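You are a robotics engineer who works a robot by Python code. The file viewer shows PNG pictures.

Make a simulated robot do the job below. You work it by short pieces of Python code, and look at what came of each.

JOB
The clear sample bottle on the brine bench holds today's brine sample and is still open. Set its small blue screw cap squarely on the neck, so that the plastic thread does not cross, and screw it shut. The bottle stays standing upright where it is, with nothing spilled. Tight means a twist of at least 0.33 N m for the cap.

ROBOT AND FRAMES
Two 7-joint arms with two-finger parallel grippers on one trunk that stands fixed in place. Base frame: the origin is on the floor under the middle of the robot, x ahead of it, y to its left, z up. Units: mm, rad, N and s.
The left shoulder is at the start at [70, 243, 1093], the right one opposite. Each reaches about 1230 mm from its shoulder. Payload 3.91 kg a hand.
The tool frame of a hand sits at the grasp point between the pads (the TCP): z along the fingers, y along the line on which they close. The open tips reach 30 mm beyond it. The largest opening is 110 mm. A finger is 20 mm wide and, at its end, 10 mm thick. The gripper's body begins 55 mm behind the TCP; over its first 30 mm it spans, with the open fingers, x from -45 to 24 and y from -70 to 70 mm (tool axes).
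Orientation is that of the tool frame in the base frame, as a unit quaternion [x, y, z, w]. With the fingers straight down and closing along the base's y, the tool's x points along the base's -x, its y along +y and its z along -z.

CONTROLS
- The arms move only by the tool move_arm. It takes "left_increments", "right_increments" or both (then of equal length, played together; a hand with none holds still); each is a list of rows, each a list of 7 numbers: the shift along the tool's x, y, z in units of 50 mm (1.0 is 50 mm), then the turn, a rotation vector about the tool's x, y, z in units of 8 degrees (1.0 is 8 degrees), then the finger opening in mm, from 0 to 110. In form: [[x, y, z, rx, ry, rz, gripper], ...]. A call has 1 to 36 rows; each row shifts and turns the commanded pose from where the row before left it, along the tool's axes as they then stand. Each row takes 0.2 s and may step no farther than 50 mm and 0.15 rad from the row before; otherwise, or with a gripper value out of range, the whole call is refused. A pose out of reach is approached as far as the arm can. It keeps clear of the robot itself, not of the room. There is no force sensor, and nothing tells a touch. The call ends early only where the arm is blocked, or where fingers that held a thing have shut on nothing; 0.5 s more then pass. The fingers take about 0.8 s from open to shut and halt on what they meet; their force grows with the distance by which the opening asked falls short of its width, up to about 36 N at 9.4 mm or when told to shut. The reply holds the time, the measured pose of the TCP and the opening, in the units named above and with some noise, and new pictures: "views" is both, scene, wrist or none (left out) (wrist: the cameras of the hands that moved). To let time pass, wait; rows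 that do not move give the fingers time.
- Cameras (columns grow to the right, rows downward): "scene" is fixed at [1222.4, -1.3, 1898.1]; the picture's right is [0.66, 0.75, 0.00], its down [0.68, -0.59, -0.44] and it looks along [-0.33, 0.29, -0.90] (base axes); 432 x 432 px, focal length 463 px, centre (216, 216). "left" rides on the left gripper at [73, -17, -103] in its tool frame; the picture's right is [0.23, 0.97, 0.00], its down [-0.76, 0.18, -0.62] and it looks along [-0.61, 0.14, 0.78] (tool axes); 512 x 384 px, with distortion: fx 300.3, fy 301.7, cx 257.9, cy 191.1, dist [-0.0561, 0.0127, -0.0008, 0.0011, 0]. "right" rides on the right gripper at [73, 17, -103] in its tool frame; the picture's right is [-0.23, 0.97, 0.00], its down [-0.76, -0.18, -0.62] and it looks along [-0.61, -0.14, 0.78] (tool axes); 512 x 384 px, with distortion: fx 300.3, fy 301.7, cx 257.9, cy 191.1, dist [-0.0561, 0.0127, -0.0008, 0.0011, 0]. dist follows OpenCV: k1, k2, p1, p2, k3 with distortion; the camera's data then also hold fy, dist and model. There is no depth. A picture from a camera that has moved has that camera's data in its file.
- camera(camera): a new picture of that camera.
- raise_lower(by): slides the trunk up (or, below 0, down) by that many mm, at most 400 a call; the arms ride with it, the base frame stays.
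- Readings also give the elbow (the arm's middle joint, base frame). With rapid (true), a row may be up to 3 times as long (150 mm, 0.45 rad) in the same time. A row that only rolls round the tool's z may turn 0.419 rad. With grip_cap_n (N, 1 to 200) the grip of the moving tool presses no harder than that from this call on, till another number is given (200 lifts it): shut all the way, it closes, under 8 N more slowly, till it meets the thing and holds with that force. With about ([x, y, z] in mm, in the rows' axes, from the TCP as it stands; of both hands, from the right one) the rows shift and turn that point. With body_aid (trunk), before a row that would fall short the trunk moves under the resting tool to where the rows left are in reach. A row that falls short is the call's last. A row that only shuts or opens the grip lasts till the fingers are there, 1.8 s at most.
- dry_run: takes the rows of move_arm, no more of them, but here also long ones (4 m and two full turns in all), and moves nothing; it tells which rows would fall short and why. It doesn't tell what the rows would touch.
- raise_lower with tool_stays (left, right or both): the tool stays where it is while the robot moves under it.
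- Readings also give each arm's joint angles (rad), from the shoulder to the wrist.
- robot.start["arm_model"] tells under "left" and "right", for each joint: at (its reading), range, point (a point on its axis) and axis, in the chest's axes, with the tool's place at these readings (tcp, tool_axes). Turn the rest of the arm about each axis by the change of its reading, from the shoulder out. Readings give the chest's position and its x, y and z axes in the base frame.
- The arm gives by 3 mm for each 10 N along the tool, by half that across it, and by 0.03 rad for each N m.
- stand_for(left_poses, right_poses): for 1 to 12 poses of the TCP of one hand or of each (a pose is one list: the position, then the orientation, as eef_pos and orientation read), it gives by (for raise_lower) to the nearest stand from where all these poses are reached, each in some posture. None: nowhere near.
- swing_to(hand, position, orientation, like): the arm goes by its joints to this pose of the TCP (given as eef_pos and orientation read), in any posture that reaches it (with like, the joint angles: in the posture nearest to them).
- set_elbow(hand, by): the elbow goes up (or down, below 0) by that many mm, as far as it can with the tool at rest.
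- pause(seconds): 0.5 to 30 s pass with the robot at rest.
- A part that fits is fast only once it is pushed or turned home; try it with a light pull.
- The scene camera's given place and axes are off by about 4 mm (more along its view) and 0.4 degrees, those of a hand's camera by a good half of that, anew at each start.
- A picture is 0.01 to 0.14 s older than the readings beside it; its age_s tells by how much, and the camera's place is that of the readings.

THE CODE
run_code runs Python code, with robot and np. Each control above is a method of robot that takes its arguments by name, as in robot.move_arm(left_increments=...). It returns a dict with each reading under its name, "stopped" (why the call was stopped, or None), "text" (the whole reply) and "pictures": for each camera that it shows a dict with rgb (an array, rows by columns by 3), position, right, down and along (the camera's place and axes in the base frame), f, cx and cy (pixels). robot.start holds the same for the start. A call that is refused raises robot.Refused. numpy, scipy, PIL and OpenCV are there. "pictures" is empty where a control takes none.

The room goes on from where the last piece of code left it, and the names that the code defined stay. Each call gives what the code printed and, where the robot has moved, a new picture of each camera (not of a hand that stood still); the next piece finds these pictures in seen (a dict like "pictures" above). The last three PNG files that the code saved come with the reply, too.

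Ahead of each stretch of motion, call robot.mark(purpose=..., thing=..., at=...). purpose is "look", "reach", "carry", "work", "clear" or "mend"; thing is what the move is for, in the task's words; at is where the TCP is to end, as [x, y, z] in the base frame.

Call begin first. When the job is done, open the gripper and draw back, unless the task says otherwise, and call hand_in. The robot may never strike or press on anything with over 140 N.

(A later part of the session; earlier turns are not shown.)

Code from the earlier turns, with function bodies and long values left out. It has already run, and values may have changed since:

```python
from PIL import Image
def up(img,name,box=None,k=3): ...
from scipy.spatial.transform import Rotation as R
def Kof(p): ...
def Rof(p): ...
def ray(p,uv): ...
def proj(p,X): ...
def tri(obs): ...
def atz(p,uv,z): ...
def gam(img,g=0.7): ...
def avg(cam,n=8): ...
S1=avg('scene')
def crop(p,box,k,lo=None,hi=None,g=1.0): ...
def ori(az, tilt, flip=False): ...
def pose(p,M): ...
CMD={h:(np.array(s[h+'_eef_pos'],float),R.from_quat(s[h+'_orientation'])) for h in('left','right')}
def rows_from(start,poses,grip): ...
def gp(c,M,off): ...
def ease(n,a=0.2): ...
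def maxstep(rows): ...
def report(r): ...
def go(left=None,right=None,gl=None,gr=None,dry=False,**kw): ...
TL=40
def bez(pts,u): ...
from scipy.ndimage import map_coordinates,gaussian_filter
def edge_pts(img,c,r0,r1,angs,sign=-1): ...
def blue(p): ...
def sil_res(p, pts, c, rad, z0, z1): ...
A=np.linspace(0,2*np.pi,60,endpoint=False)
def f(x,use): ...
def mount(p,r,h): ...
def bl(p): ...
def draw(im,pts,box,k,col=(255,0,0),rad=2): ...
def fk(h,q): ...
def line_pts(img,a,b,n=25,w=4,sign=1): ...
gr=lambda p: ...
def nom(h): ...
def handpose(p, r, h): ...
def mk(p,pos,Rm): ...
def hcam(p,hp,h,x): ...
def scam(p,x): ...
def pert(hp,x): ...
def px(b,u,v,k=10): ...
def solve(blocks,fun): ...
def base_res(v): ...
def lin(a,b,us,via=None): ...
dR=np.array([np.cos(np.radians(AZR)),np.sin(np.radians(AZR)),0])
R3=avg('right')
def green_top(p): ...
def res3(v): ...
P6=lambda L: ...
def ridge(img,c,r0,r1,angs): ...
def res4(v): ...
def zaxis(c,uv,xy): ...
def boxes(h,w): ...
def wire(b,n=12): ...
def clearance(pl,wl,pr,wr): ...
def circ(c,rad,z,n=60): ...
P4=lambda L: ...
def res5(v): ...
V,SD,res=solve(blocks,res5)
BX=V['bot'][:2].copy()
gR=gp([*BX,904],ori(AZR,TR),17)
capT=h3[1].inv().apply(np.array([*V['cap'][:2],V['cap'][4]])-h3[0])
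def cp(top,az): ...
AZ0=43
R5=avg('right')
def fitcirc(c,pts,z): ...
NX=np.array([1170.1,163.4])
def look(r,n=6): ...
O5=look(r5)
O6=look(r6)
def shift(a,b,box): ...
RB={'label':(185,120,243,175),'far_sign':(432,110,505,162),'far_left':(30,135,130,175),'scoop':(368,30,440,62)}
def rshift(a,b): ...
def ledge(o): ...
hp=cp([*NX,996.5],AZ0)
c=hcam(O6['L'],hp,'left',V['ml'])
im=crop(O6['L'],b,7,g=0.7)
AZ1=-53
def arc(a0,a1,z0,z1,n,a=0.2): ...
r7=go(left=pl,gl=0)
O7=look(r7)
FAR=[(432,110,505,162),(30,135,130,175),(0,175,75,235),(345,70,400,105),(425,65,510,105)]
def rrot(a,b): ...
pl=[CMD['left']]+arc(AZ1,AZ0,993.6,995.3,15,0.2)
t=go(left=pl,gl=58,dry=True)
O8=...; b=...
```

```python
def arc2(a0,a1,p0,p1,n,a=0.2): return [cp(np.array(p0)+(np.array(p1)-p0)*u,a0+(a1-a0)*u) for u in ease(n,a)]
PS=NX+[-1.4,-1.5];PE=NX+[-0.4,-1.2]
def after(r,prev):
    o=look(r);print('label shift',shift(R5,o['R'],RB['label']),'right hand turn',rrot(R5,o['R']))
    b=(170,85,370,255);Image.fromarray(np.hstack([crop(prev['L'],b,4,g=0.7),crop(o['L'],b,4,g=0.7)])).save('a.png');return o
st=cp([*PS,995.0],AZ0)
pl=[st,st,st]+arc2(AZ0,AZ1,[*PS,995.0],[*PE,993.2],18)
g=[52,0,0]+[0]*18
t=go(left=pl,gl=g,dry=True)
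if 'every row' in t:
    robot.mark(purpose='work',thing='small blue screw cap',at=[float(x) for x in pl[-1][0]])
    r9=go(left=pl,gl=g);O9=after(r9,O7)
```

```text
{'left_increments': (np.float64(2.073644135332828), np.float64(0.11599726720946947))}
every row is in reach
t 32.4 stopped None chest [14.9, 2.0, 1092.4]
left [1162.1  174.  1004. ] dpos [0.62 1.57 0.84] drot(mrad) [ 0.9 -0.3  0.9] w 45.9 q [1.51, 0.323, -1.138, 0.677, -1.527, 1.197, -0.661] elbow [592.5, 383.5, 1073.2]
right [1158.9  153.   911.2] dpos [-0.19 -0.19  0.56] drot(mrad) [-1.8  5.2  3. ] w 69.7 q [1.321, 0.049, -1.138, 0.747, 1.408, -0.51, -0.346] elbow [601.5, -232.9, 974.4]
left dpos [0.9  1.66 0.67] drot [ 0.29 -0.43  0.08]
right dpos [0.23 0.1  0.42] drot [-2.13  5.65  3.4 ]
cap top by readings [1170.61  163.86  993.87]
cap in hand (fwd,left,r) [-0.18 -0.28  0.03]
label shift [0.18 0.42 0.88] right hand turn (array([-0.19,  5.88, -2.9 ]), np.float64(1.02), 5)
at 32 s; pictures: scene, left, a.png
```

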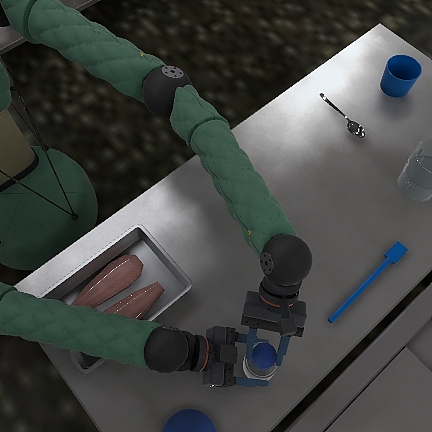

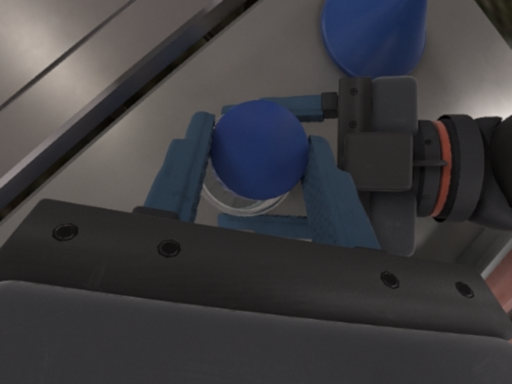

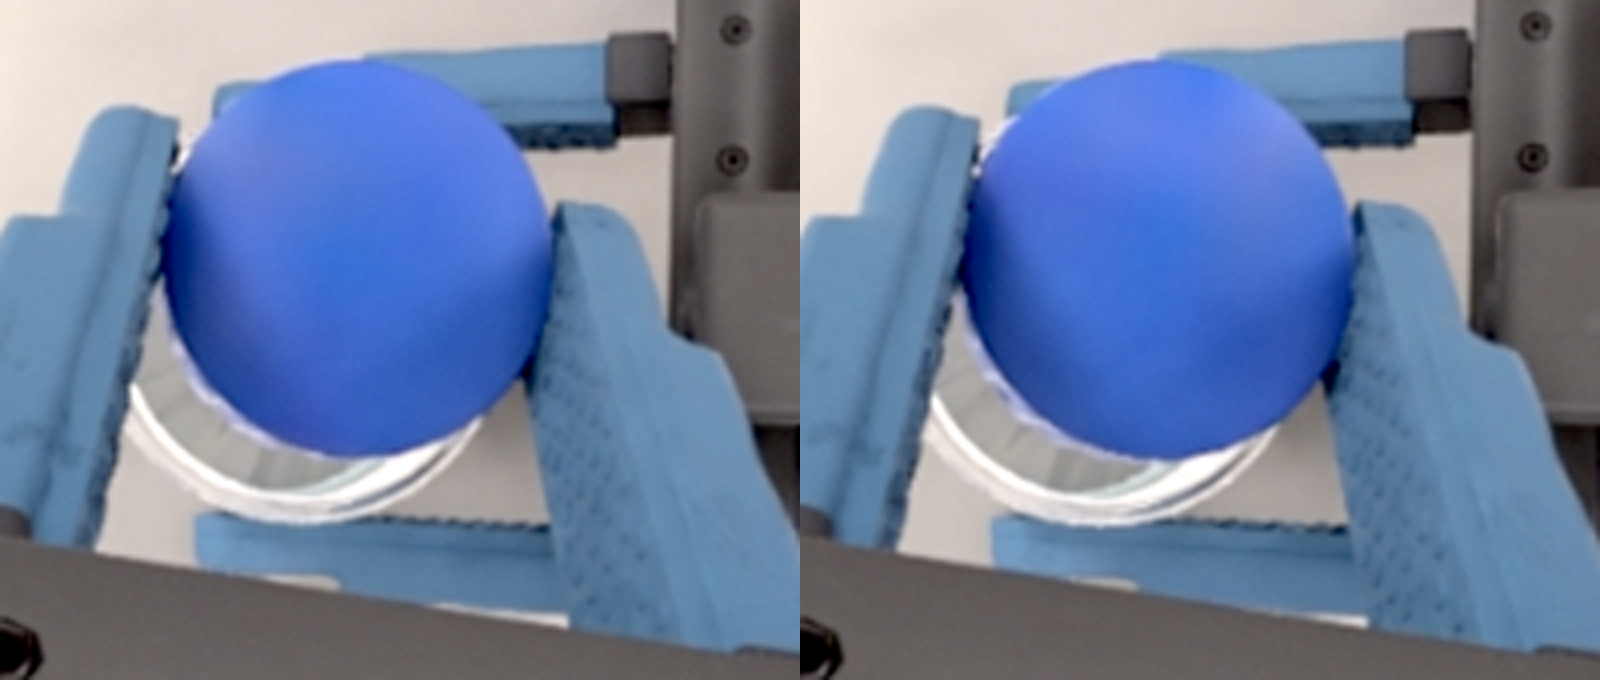

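```python
def stroke(z0,z1,a1=AZ1,n=18,acur=AZ1):
    top=CMD['left'][0]+CMD['left'][1].apply(capT)
    pl=[CMD['left']]+arc2(acur,AZ0,top,[*PS,z0],15)
    pl+=[pl[-1]]+arc2(AZ0,a1,[*PS,z0],[*(PS+(PE-PS)*(AZ0-a1)/96),z1],n)
    g=[58]*16+[0]*(n+1)
    t=go(left=pl,gl=g,dry=True);assert 'every row' in t
    robot.mark(purpose='work',thing='small blue screw cap',at=[float(x) for x in pl[-1][0]])
    return go(left=pl,gl=g)
r10=stroke(993.4,991.8);O10=after(r10,O9)
def cappolar(o):
    p=o['L'];e=edge_pts(bl(p),(259,152),42,56,A,-1);m=((A>3.9)&(A<5.8))|((A>0.7)&(A<1.9))
    c=hcam(p,(np.zeros(3),ori(0,TL,True)),'left',V['ml']);z=ori(0,TL,True).apply(capT)[2];cc=fitcirc(c,e[m],z)[0]
    out=[]
    for rad in np.arange(6,20,1.):
        uv=proj(c,circ(cc,rad,z,360));out.append([map_coordinates(gaussian_filter(p['rgbf'][...,k],1.5),[uv[:,1],uv[:,0]],order=1) for k in range(3)])
    a=np.array(out);f=(a[:,0]-a[:,1]*0.8)/a[:,2];return f-f.mean(1,keepdims=True)
def caprot(a,b):
    x=cappolar(a);y=cappolar(b);cs=np.array([(x*np.roll(y,k,1)).sum() for k in range(360)])/np.sqrt((x*x).sum()*(y*y).sum());return int(cs.argmax()),round(float(cs.max()),2)
print('cap pattern turn in hand',[caprot(a,b) for a,b in((O6,O7),(O7,O8),(O7,O9),(O9,O10))])
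```

```text
{'left_increments': (np.float64(1.900607536175377), np.float64(0.13962634015954645))}
every row is in reach
t 41.2 stopped None chest [15.1, 1.8, 1092.3]
left [1161.5  173.7 1003.1] dpos [0.02 1.27 1.34] drot(mrad) [ 0.9 -0.3  0.9] w 45.2 q [1.511, 0.326, -1.154, 0.681, -1.515, 1.194, -0.661] elbow [591.3, 384.4, 1076.4]
right [1159.8  153.8  911.9] dpos [0.71 0.61 1.26] drot(mrad) [1.4 1.8 3.8] w 69.7 q [1.319, 0.049, -1.134, 0.749, 1.407, -0.508, -0.349] elbow [601.9, -235.8, 973.0]
left dpos [-0.56  1.48  1.36] drot [ 1.33 -1.18 -0.73]
right dpos [0.9  0.64 0.19] drot [0.71 1.51 3.97]
cap top by readings [1169.15  163.69  993.16]
cap in hand (fwd,left,r) [-0.2  -0.34  0.14]
label shift [0.17 0.46 0.87] right hand turn (array([ 1.38,  2.72, -2.34]), np.float64(0.88), 5)
cap pattern turn in hand [(358, 0.91), (96, 0.96), (94, 0.92), (95, 0.89)]
at 41 s; pictures: scene, a.png
```

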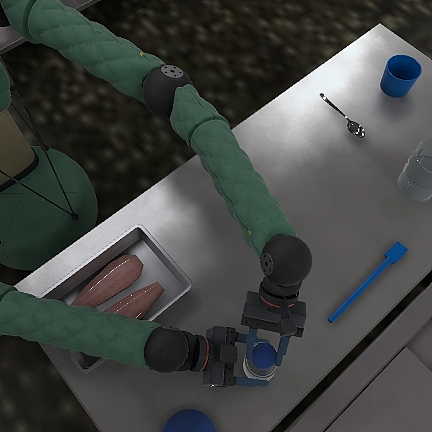

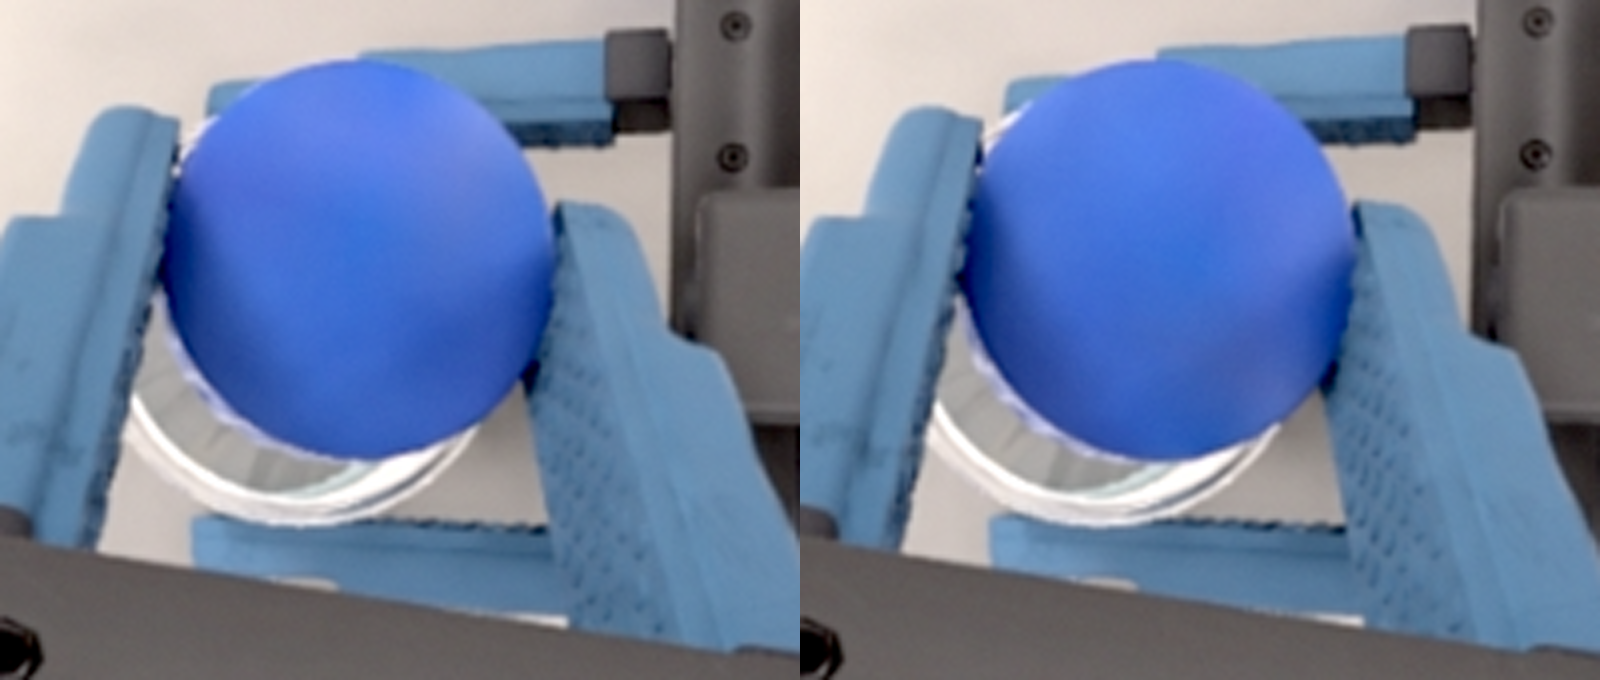

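```python
r11=stroke(992.7,991.2);O11=after(r11,O10);print('cap pattern turn in hand',caprot(O10,O11))
```

```text
{'left_increments': (np.float64(1.902013729915967), np.float64(0.13962634015954645))}
every row is in reach
t 49.8 stopped None chest [15.0, 1.9, 1092.4]
left [1159.9  173.6 1001.1] dpos [-1.58  1.17 -0.06] drot(mrad) [ 6.4 -5.1 -0.4] w 45.7 q [1.513, 0.33, -1.166, 0.688, -1.508, 1.185, -0.66] elbow [594.7, 385.7, 1078.1]
right [1160.   153.3  910.6] dpos [ 0.91  0.11 -0.04] drot(mrad) [-2.9  3.6  9.3] w 69.7 q [1.319, 0.051, -1.134, 0.752, 1.403, -0.51, -0.347] elbow [600.1, -236.1, 974.0]
left dpos [-0.64  0.95  0.01] drot [ 5.59 -4.69 -1.22]
right dpos [0.46 0.44 0.  ] drot [-3.52  1.94  7.85]
cap top by readings [1169.09  163.19  991.19]
cap in hand (fwd,left,r) [-0.37 -0.39  0.21]
label shift [0.23 0.45 0.86] right hand turn (array([-1.17,  2.76, -1.73]), np.float64(0.88), 5)
cap pattern turn in hand (98, 0.89)
at 50 s; pictures: scene, a.png
```

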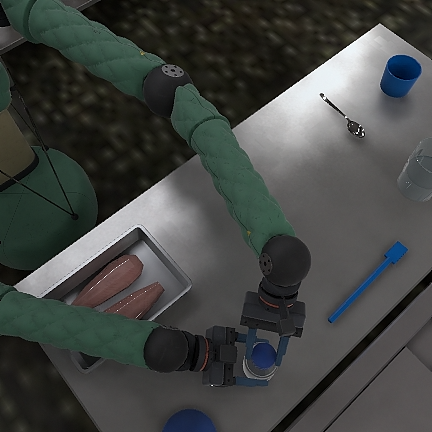

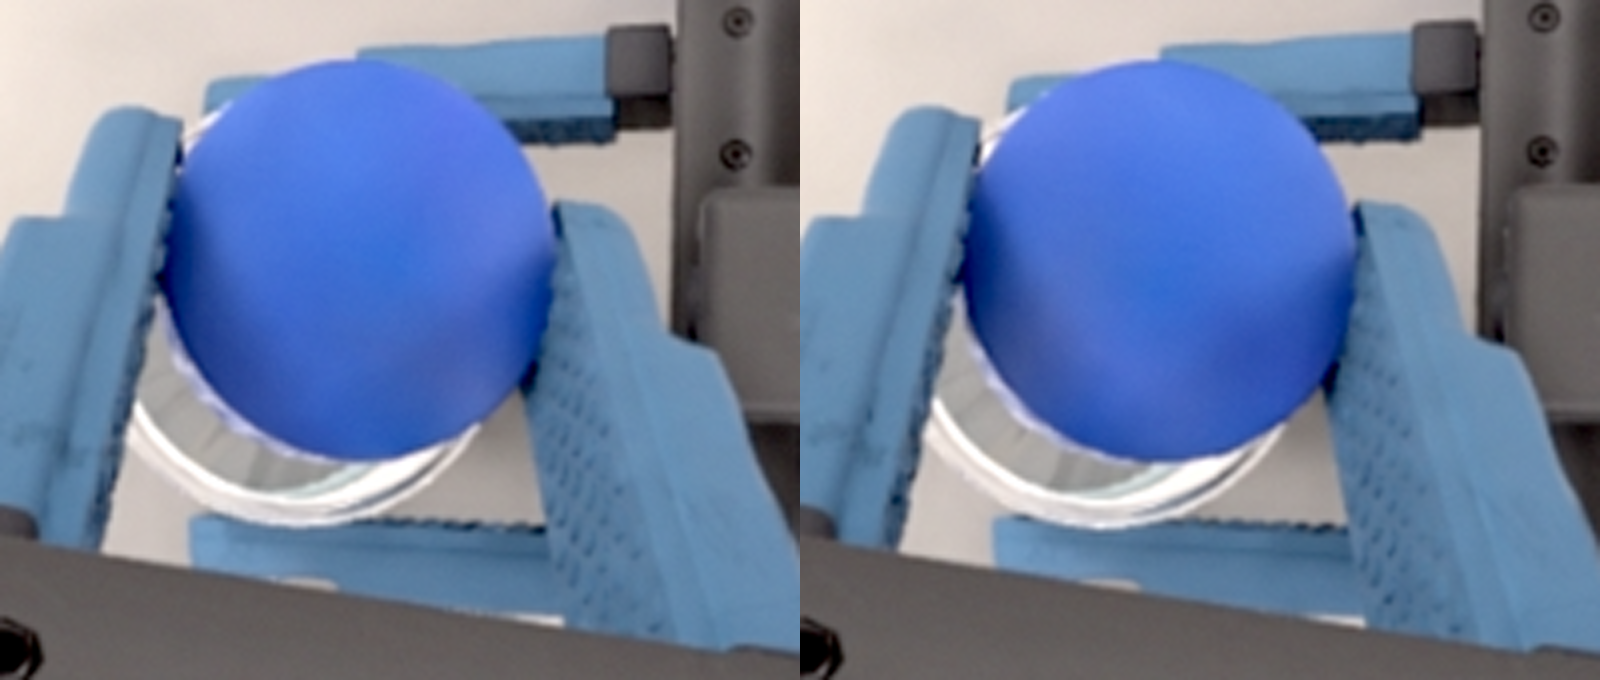

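```python
r12=stroke(992.0,990.6);O12=after(r12,O11);print('cap pattern turn in hand',caprot(O11,O12),caprot(O7,O12))
```

```text
{'left_increments': (np.float64(1.90170336099858), np.float64(0.13962634015954645))}
every row is in reach
t 58.2 stopped None chest [14.8, 1.9, 1092.4]
left [1160.6  175.7 1000.9] dpos [-0.88  3.27  0.34] drot(mrad) [ -4.1 -11.5  31.6] w 46.5 q [1.513, 0.346, -1.183, 0.714, -1.508, 1.155, -0.62] elbow [589.1, 394.5, 1076.9]
right [1160.   153.5  910. ] dpos [ 0.91  0.31 -0.64] drot(mrad) [  6.6   2.1 -16.3] w 67.6 q [1.319, 0.054, -1.147, 0.759, 1.37, -0.492, -0.293] elbow [599.4, -238.4, 973.2]
left dpos [-0.71  3.01  0.43] drot [ -3.68 -11.54  30.68]
right dpos [ 0.92 -0.26 -0.93] drot [  5.23   1.22 -16.86]
cap top by readings [1169.41  165.44  991.16]
cap in hand (fwd,left,r) [ 2.68 -0.31 -0.23]
label shift [1.04 6.76 0.35] right hand turn (array([  6.9 ,   2.3 , -19.97]), np.float64(17.07), 5)
cap pattern turn in hand (70, 0.86) (359, 0.93)
at 58 s; pictures: scene, a.png
```

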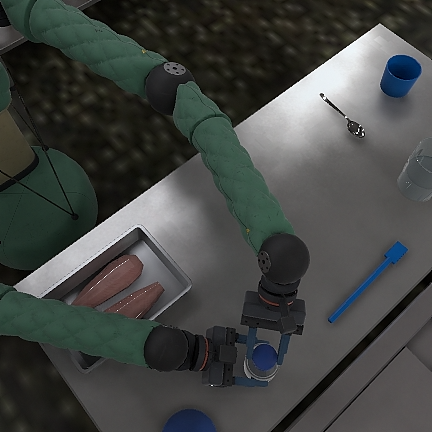

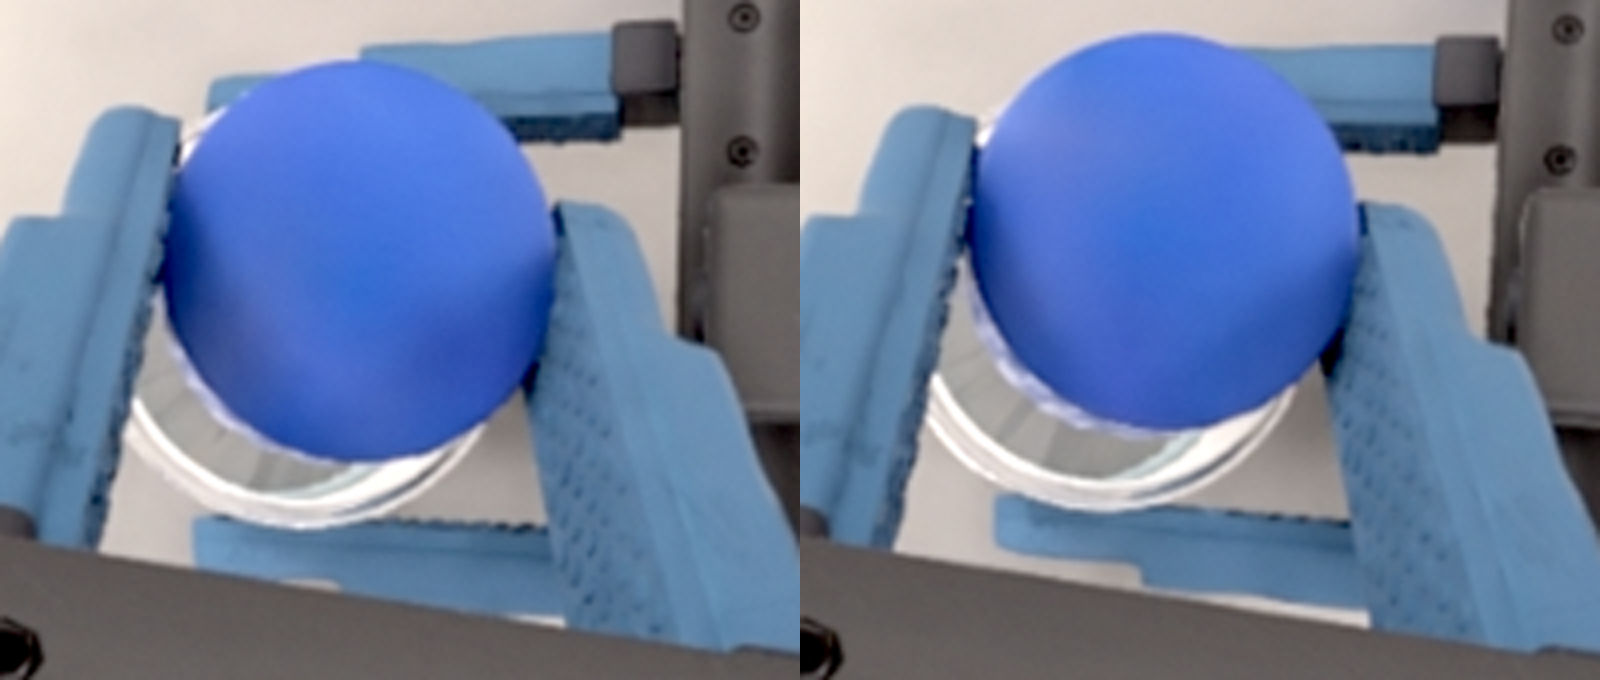

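```python
b=(110,0,400,260)
ims=[]
for o in(O11,O12):
    im=crop(o['R'],b,3);c=hcam(o['R'],o['hpR'],'right',V['mr'])
    for z in(852.5,935):draw(im,proj(c,circ(BX,35.3,z)),b,3,rad=1)
    ims.append(im)
Image.fromarray(np.hstack(ims)).save('a.png')
Image.fromarray(np.hstack([crop(o['S'],(215,315,305,405),8,g=0.7) for o in(O7,O12)])).save('b.png')
for bx in FAR:print(shift(O11['R'],O12['R'],bx))
sc=scam(S1,V['sc'])
for o in(O7,O9,O10,O11,O12):
    e=edge_pts(bl(o['S']),(264.4,355),9,15,A,-1);print(fitcirc(sc,e,985)[0])
```

```text
[ 9.44 -3.87  0.94]
[ 7.8  -2.47  0.99]
[ 9.13 -3.05  0.98]
[ 7.65 -4.22  0.99]
[ 1.01 -3.29  0.97]
[1170.23  164.26   23.8 ]
[1170.02  162.89   23.71]
[1170.02  162.67   23.78]
[1169.45  162.62   23.56]
[1171.9   162.48   23.31]
at 58 s; pictures: a.png, b.png
```

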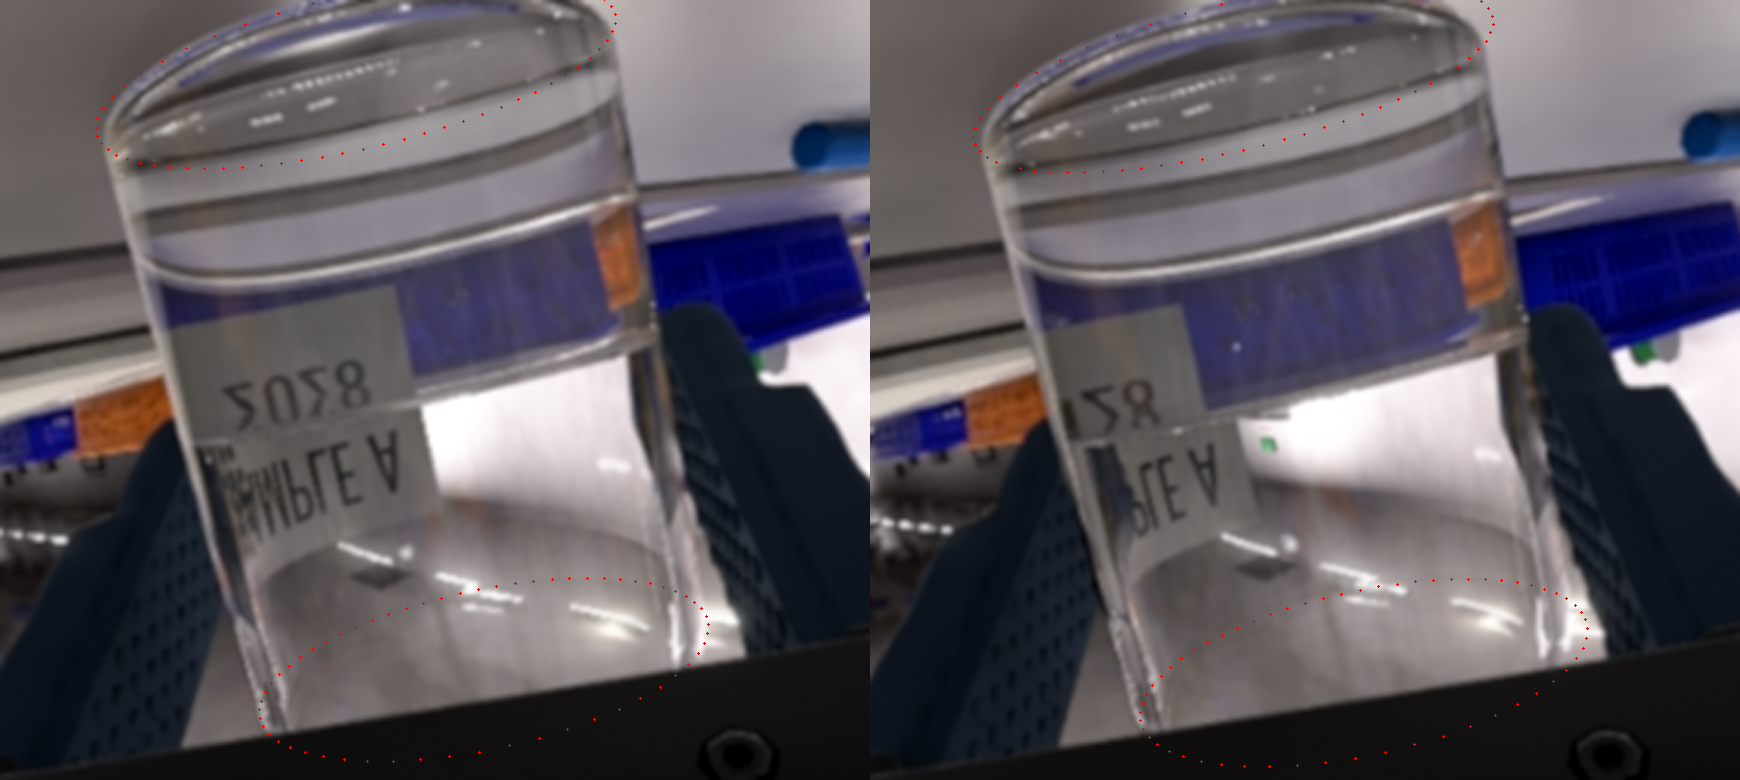

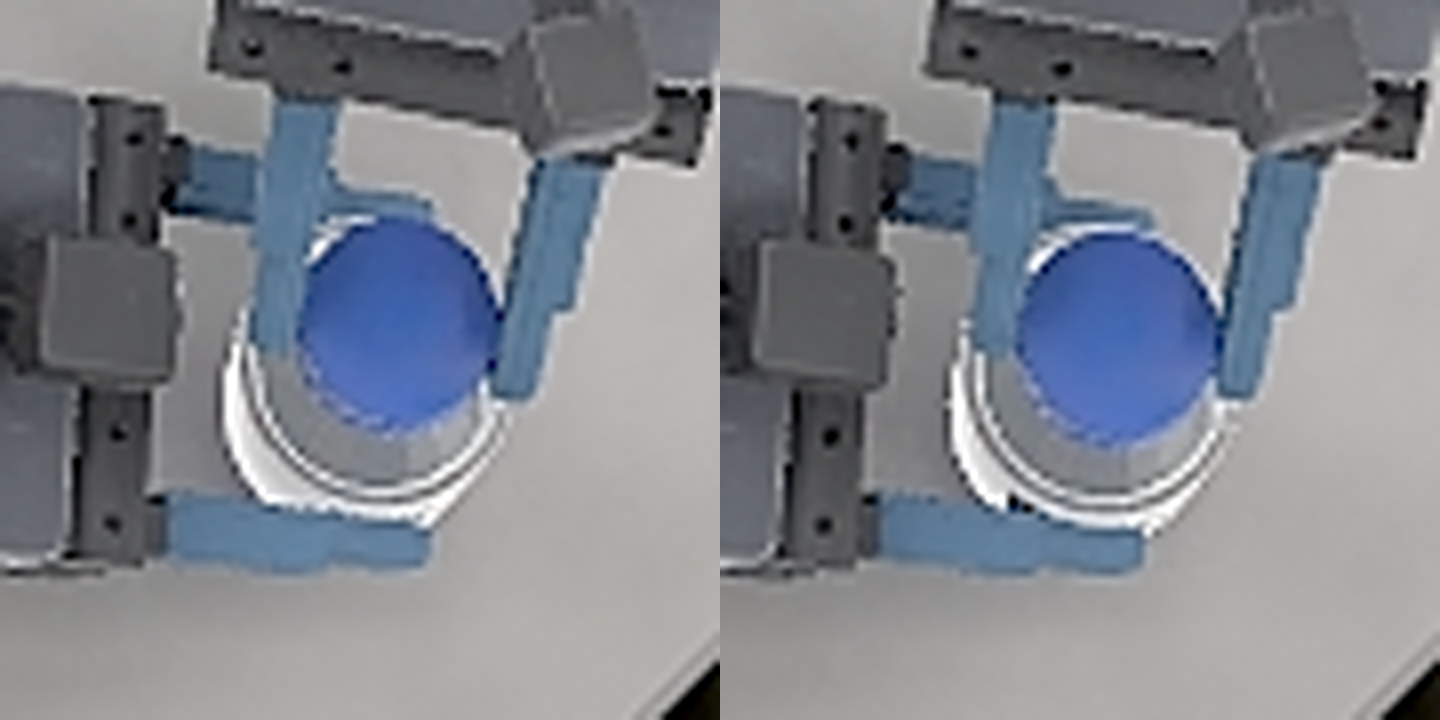

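```python
l0=CMD['left'];l1=(l0[0]+l0[1].apply([0,0,-125])+[0,0,10],l0[1])
r0=CMD['right'];rr1=(r0[0]-115*dR+[0,0,55],r0[1])
pl=[l0]+lin(l0,l1,ease(8,0.3))+[l1]*3
pr=[r0]*5+lin(r0,rr1,ease(7,0.3))
gl=[60]*12;g=[0]+[105]*11
print([clearance(a,60,b_,w)[0] for a,b_,w in zip(pl,pr,[70]+[105]*11)])
t=go(left=pl,right=pr,gl=gl,gr=g,dry=True);assert 'every row' in t
robot.mark(purpose='clear',thing='small blue screw cap and clear sample bottle',at=[float(x) for x in l1[0]])
r13=go(left=pl,right=pr,gl=gl,gr=g)
S9=avg('scene');L9=avg('left');R9=avg('right')
c=hcam(R9,handpose(R9,r13,'right'),'right',V['mr']);b=(170,0,350,210)
im=crop(R9,b,5)
Image.fromarray(np.hstack([crop(R3,b,5)[::-1,::-1],im[::-1,::-1]])).save('a.png')
Image.fromarray(np.hstack([crop(S1,(0,0,432,432),2,0,255,0.7),crop(S9,(0,0,432,432),2,0,255,0.7)])).save('b.png')
```

```text
[5.7, 6.7, 15.3, 35.9, 58.2, 80.5, 102.6, 118.8, 129.5, 134.2, 133.9, 134.3]
{'left_increments': (np.float64(23.438131765523977), np.float64(0.0)), 'right_increments': (np.float64(25.990148006176856), np.float64(0.0))}
every row is in reach
t 61.9 stopped None chest [13.7, 1.9, 1092.1]
left [1111.7  237.3 1106.9] dpos [-1.43  0.7   0.59] drot(mrad) [ 2.  -5.   4.4] w 60.6 q [1.583, 0.492, -1.161, 0.895, -1.477, 1.285, -0.557] elbow [562.5, 465.1, 1115.3]
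right [1079.2   72.5  966.9] dpos [1.43 0.63 1.26] drot(mrad) [-2.3  2.   8.9] w 105.2 q [1.304, 0.33, -1.173, 1.222, 1.192, -0.588, 0.023] elbow [580.1, -386.6, 972.3]
at 62 s; pictures: scene, right, left, a.png, b.png
```

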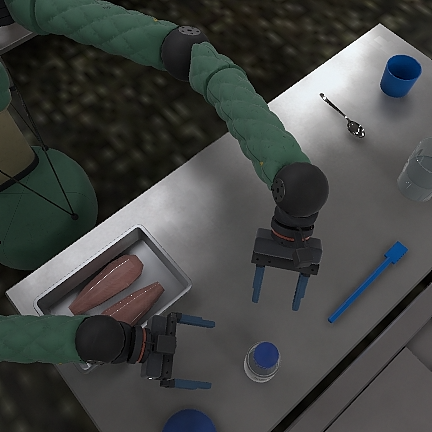

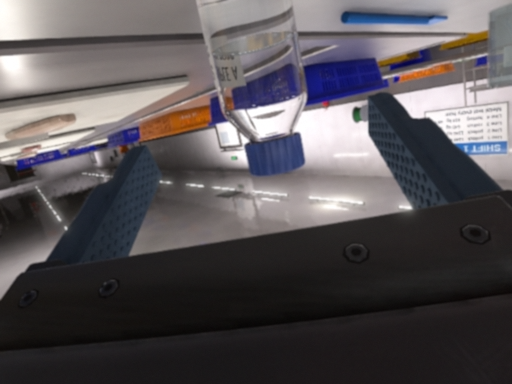

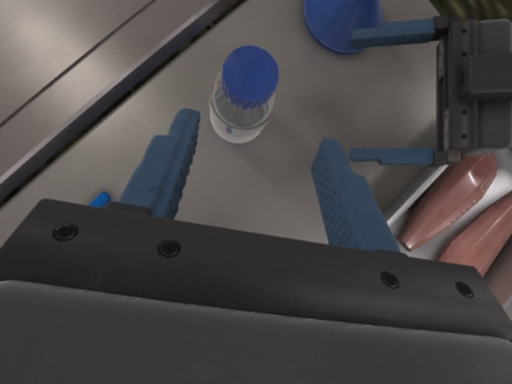

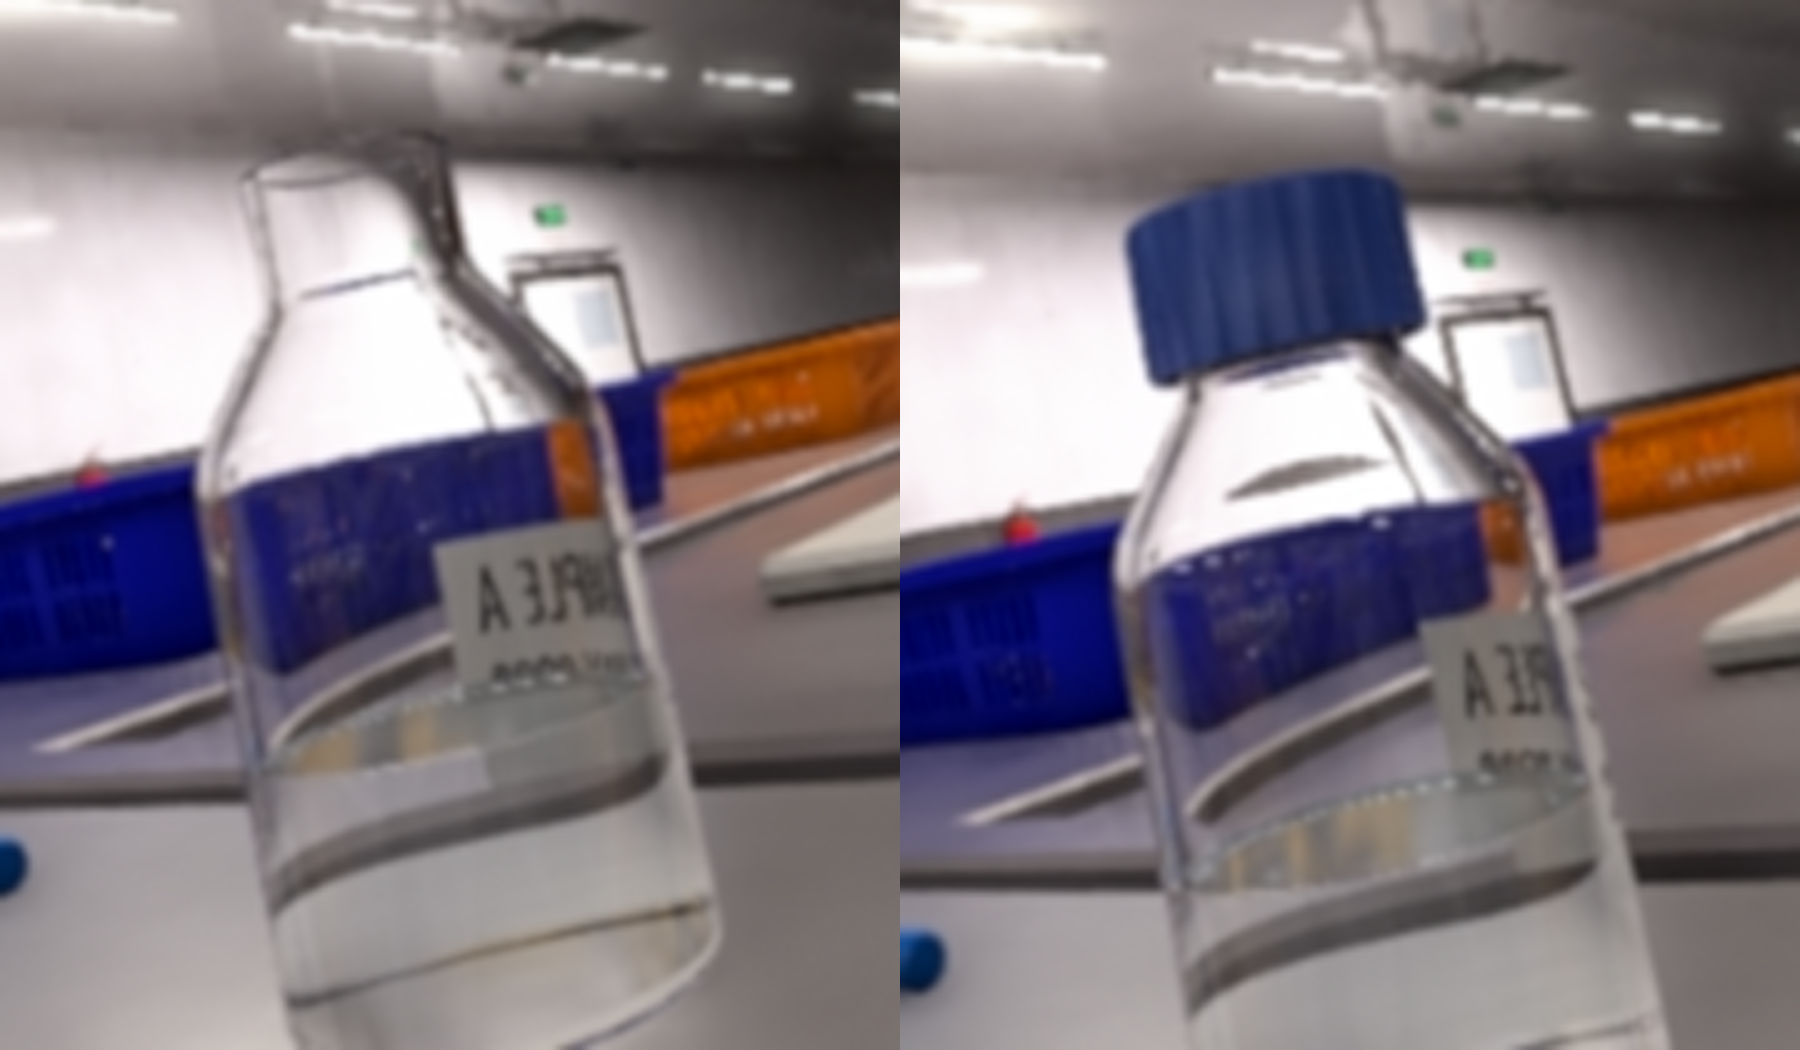

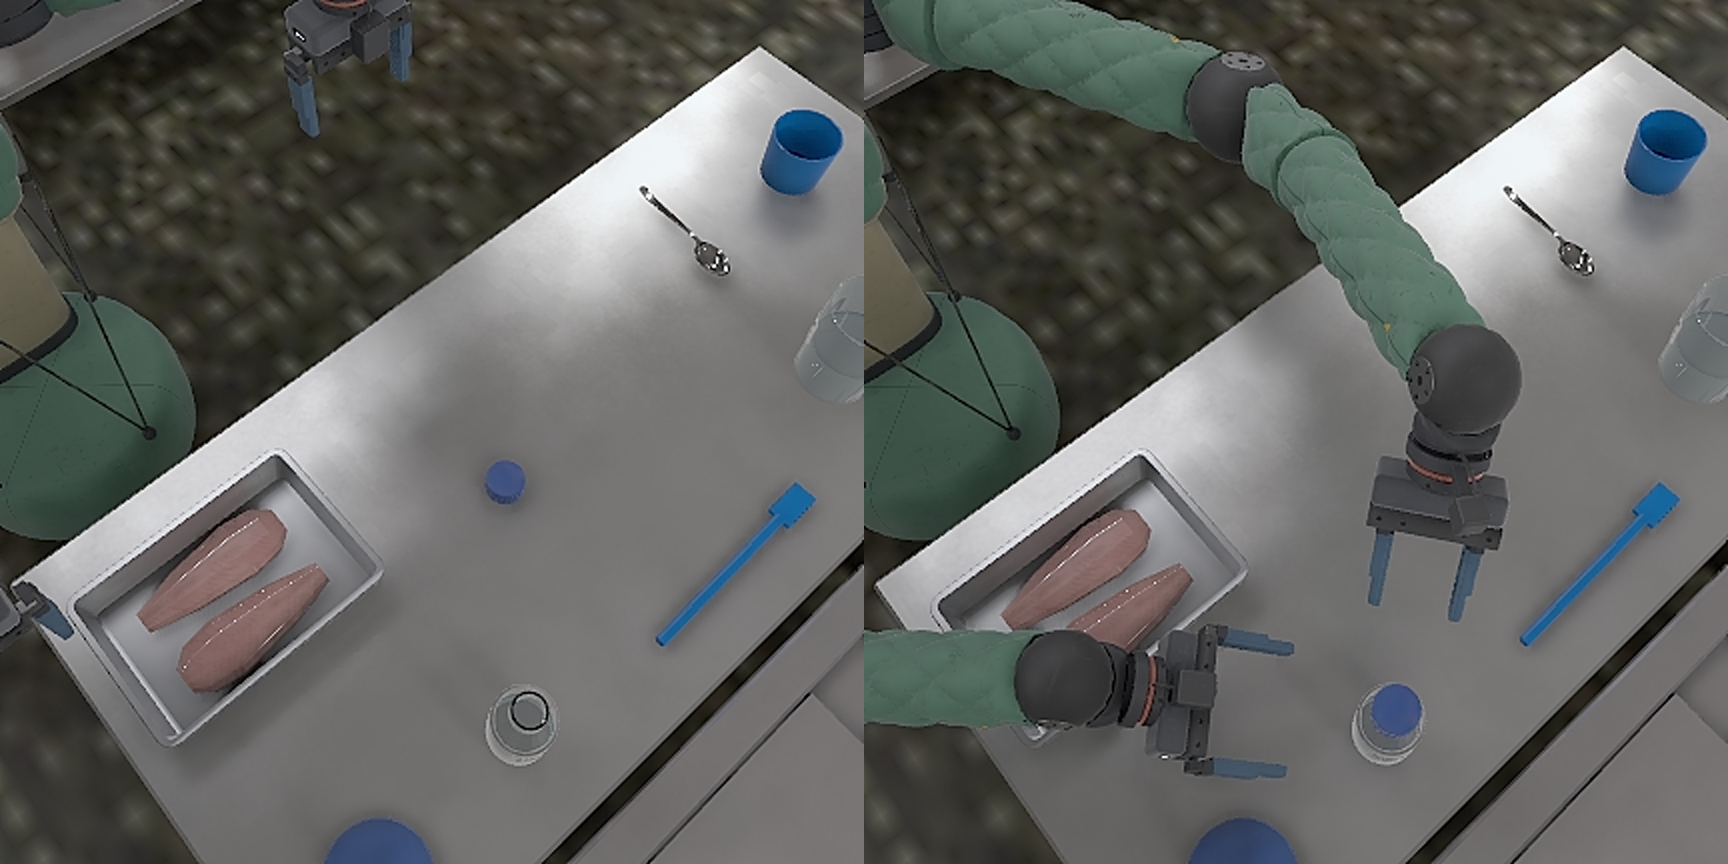

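Request:
hand_in()

```text
Handed in.
```

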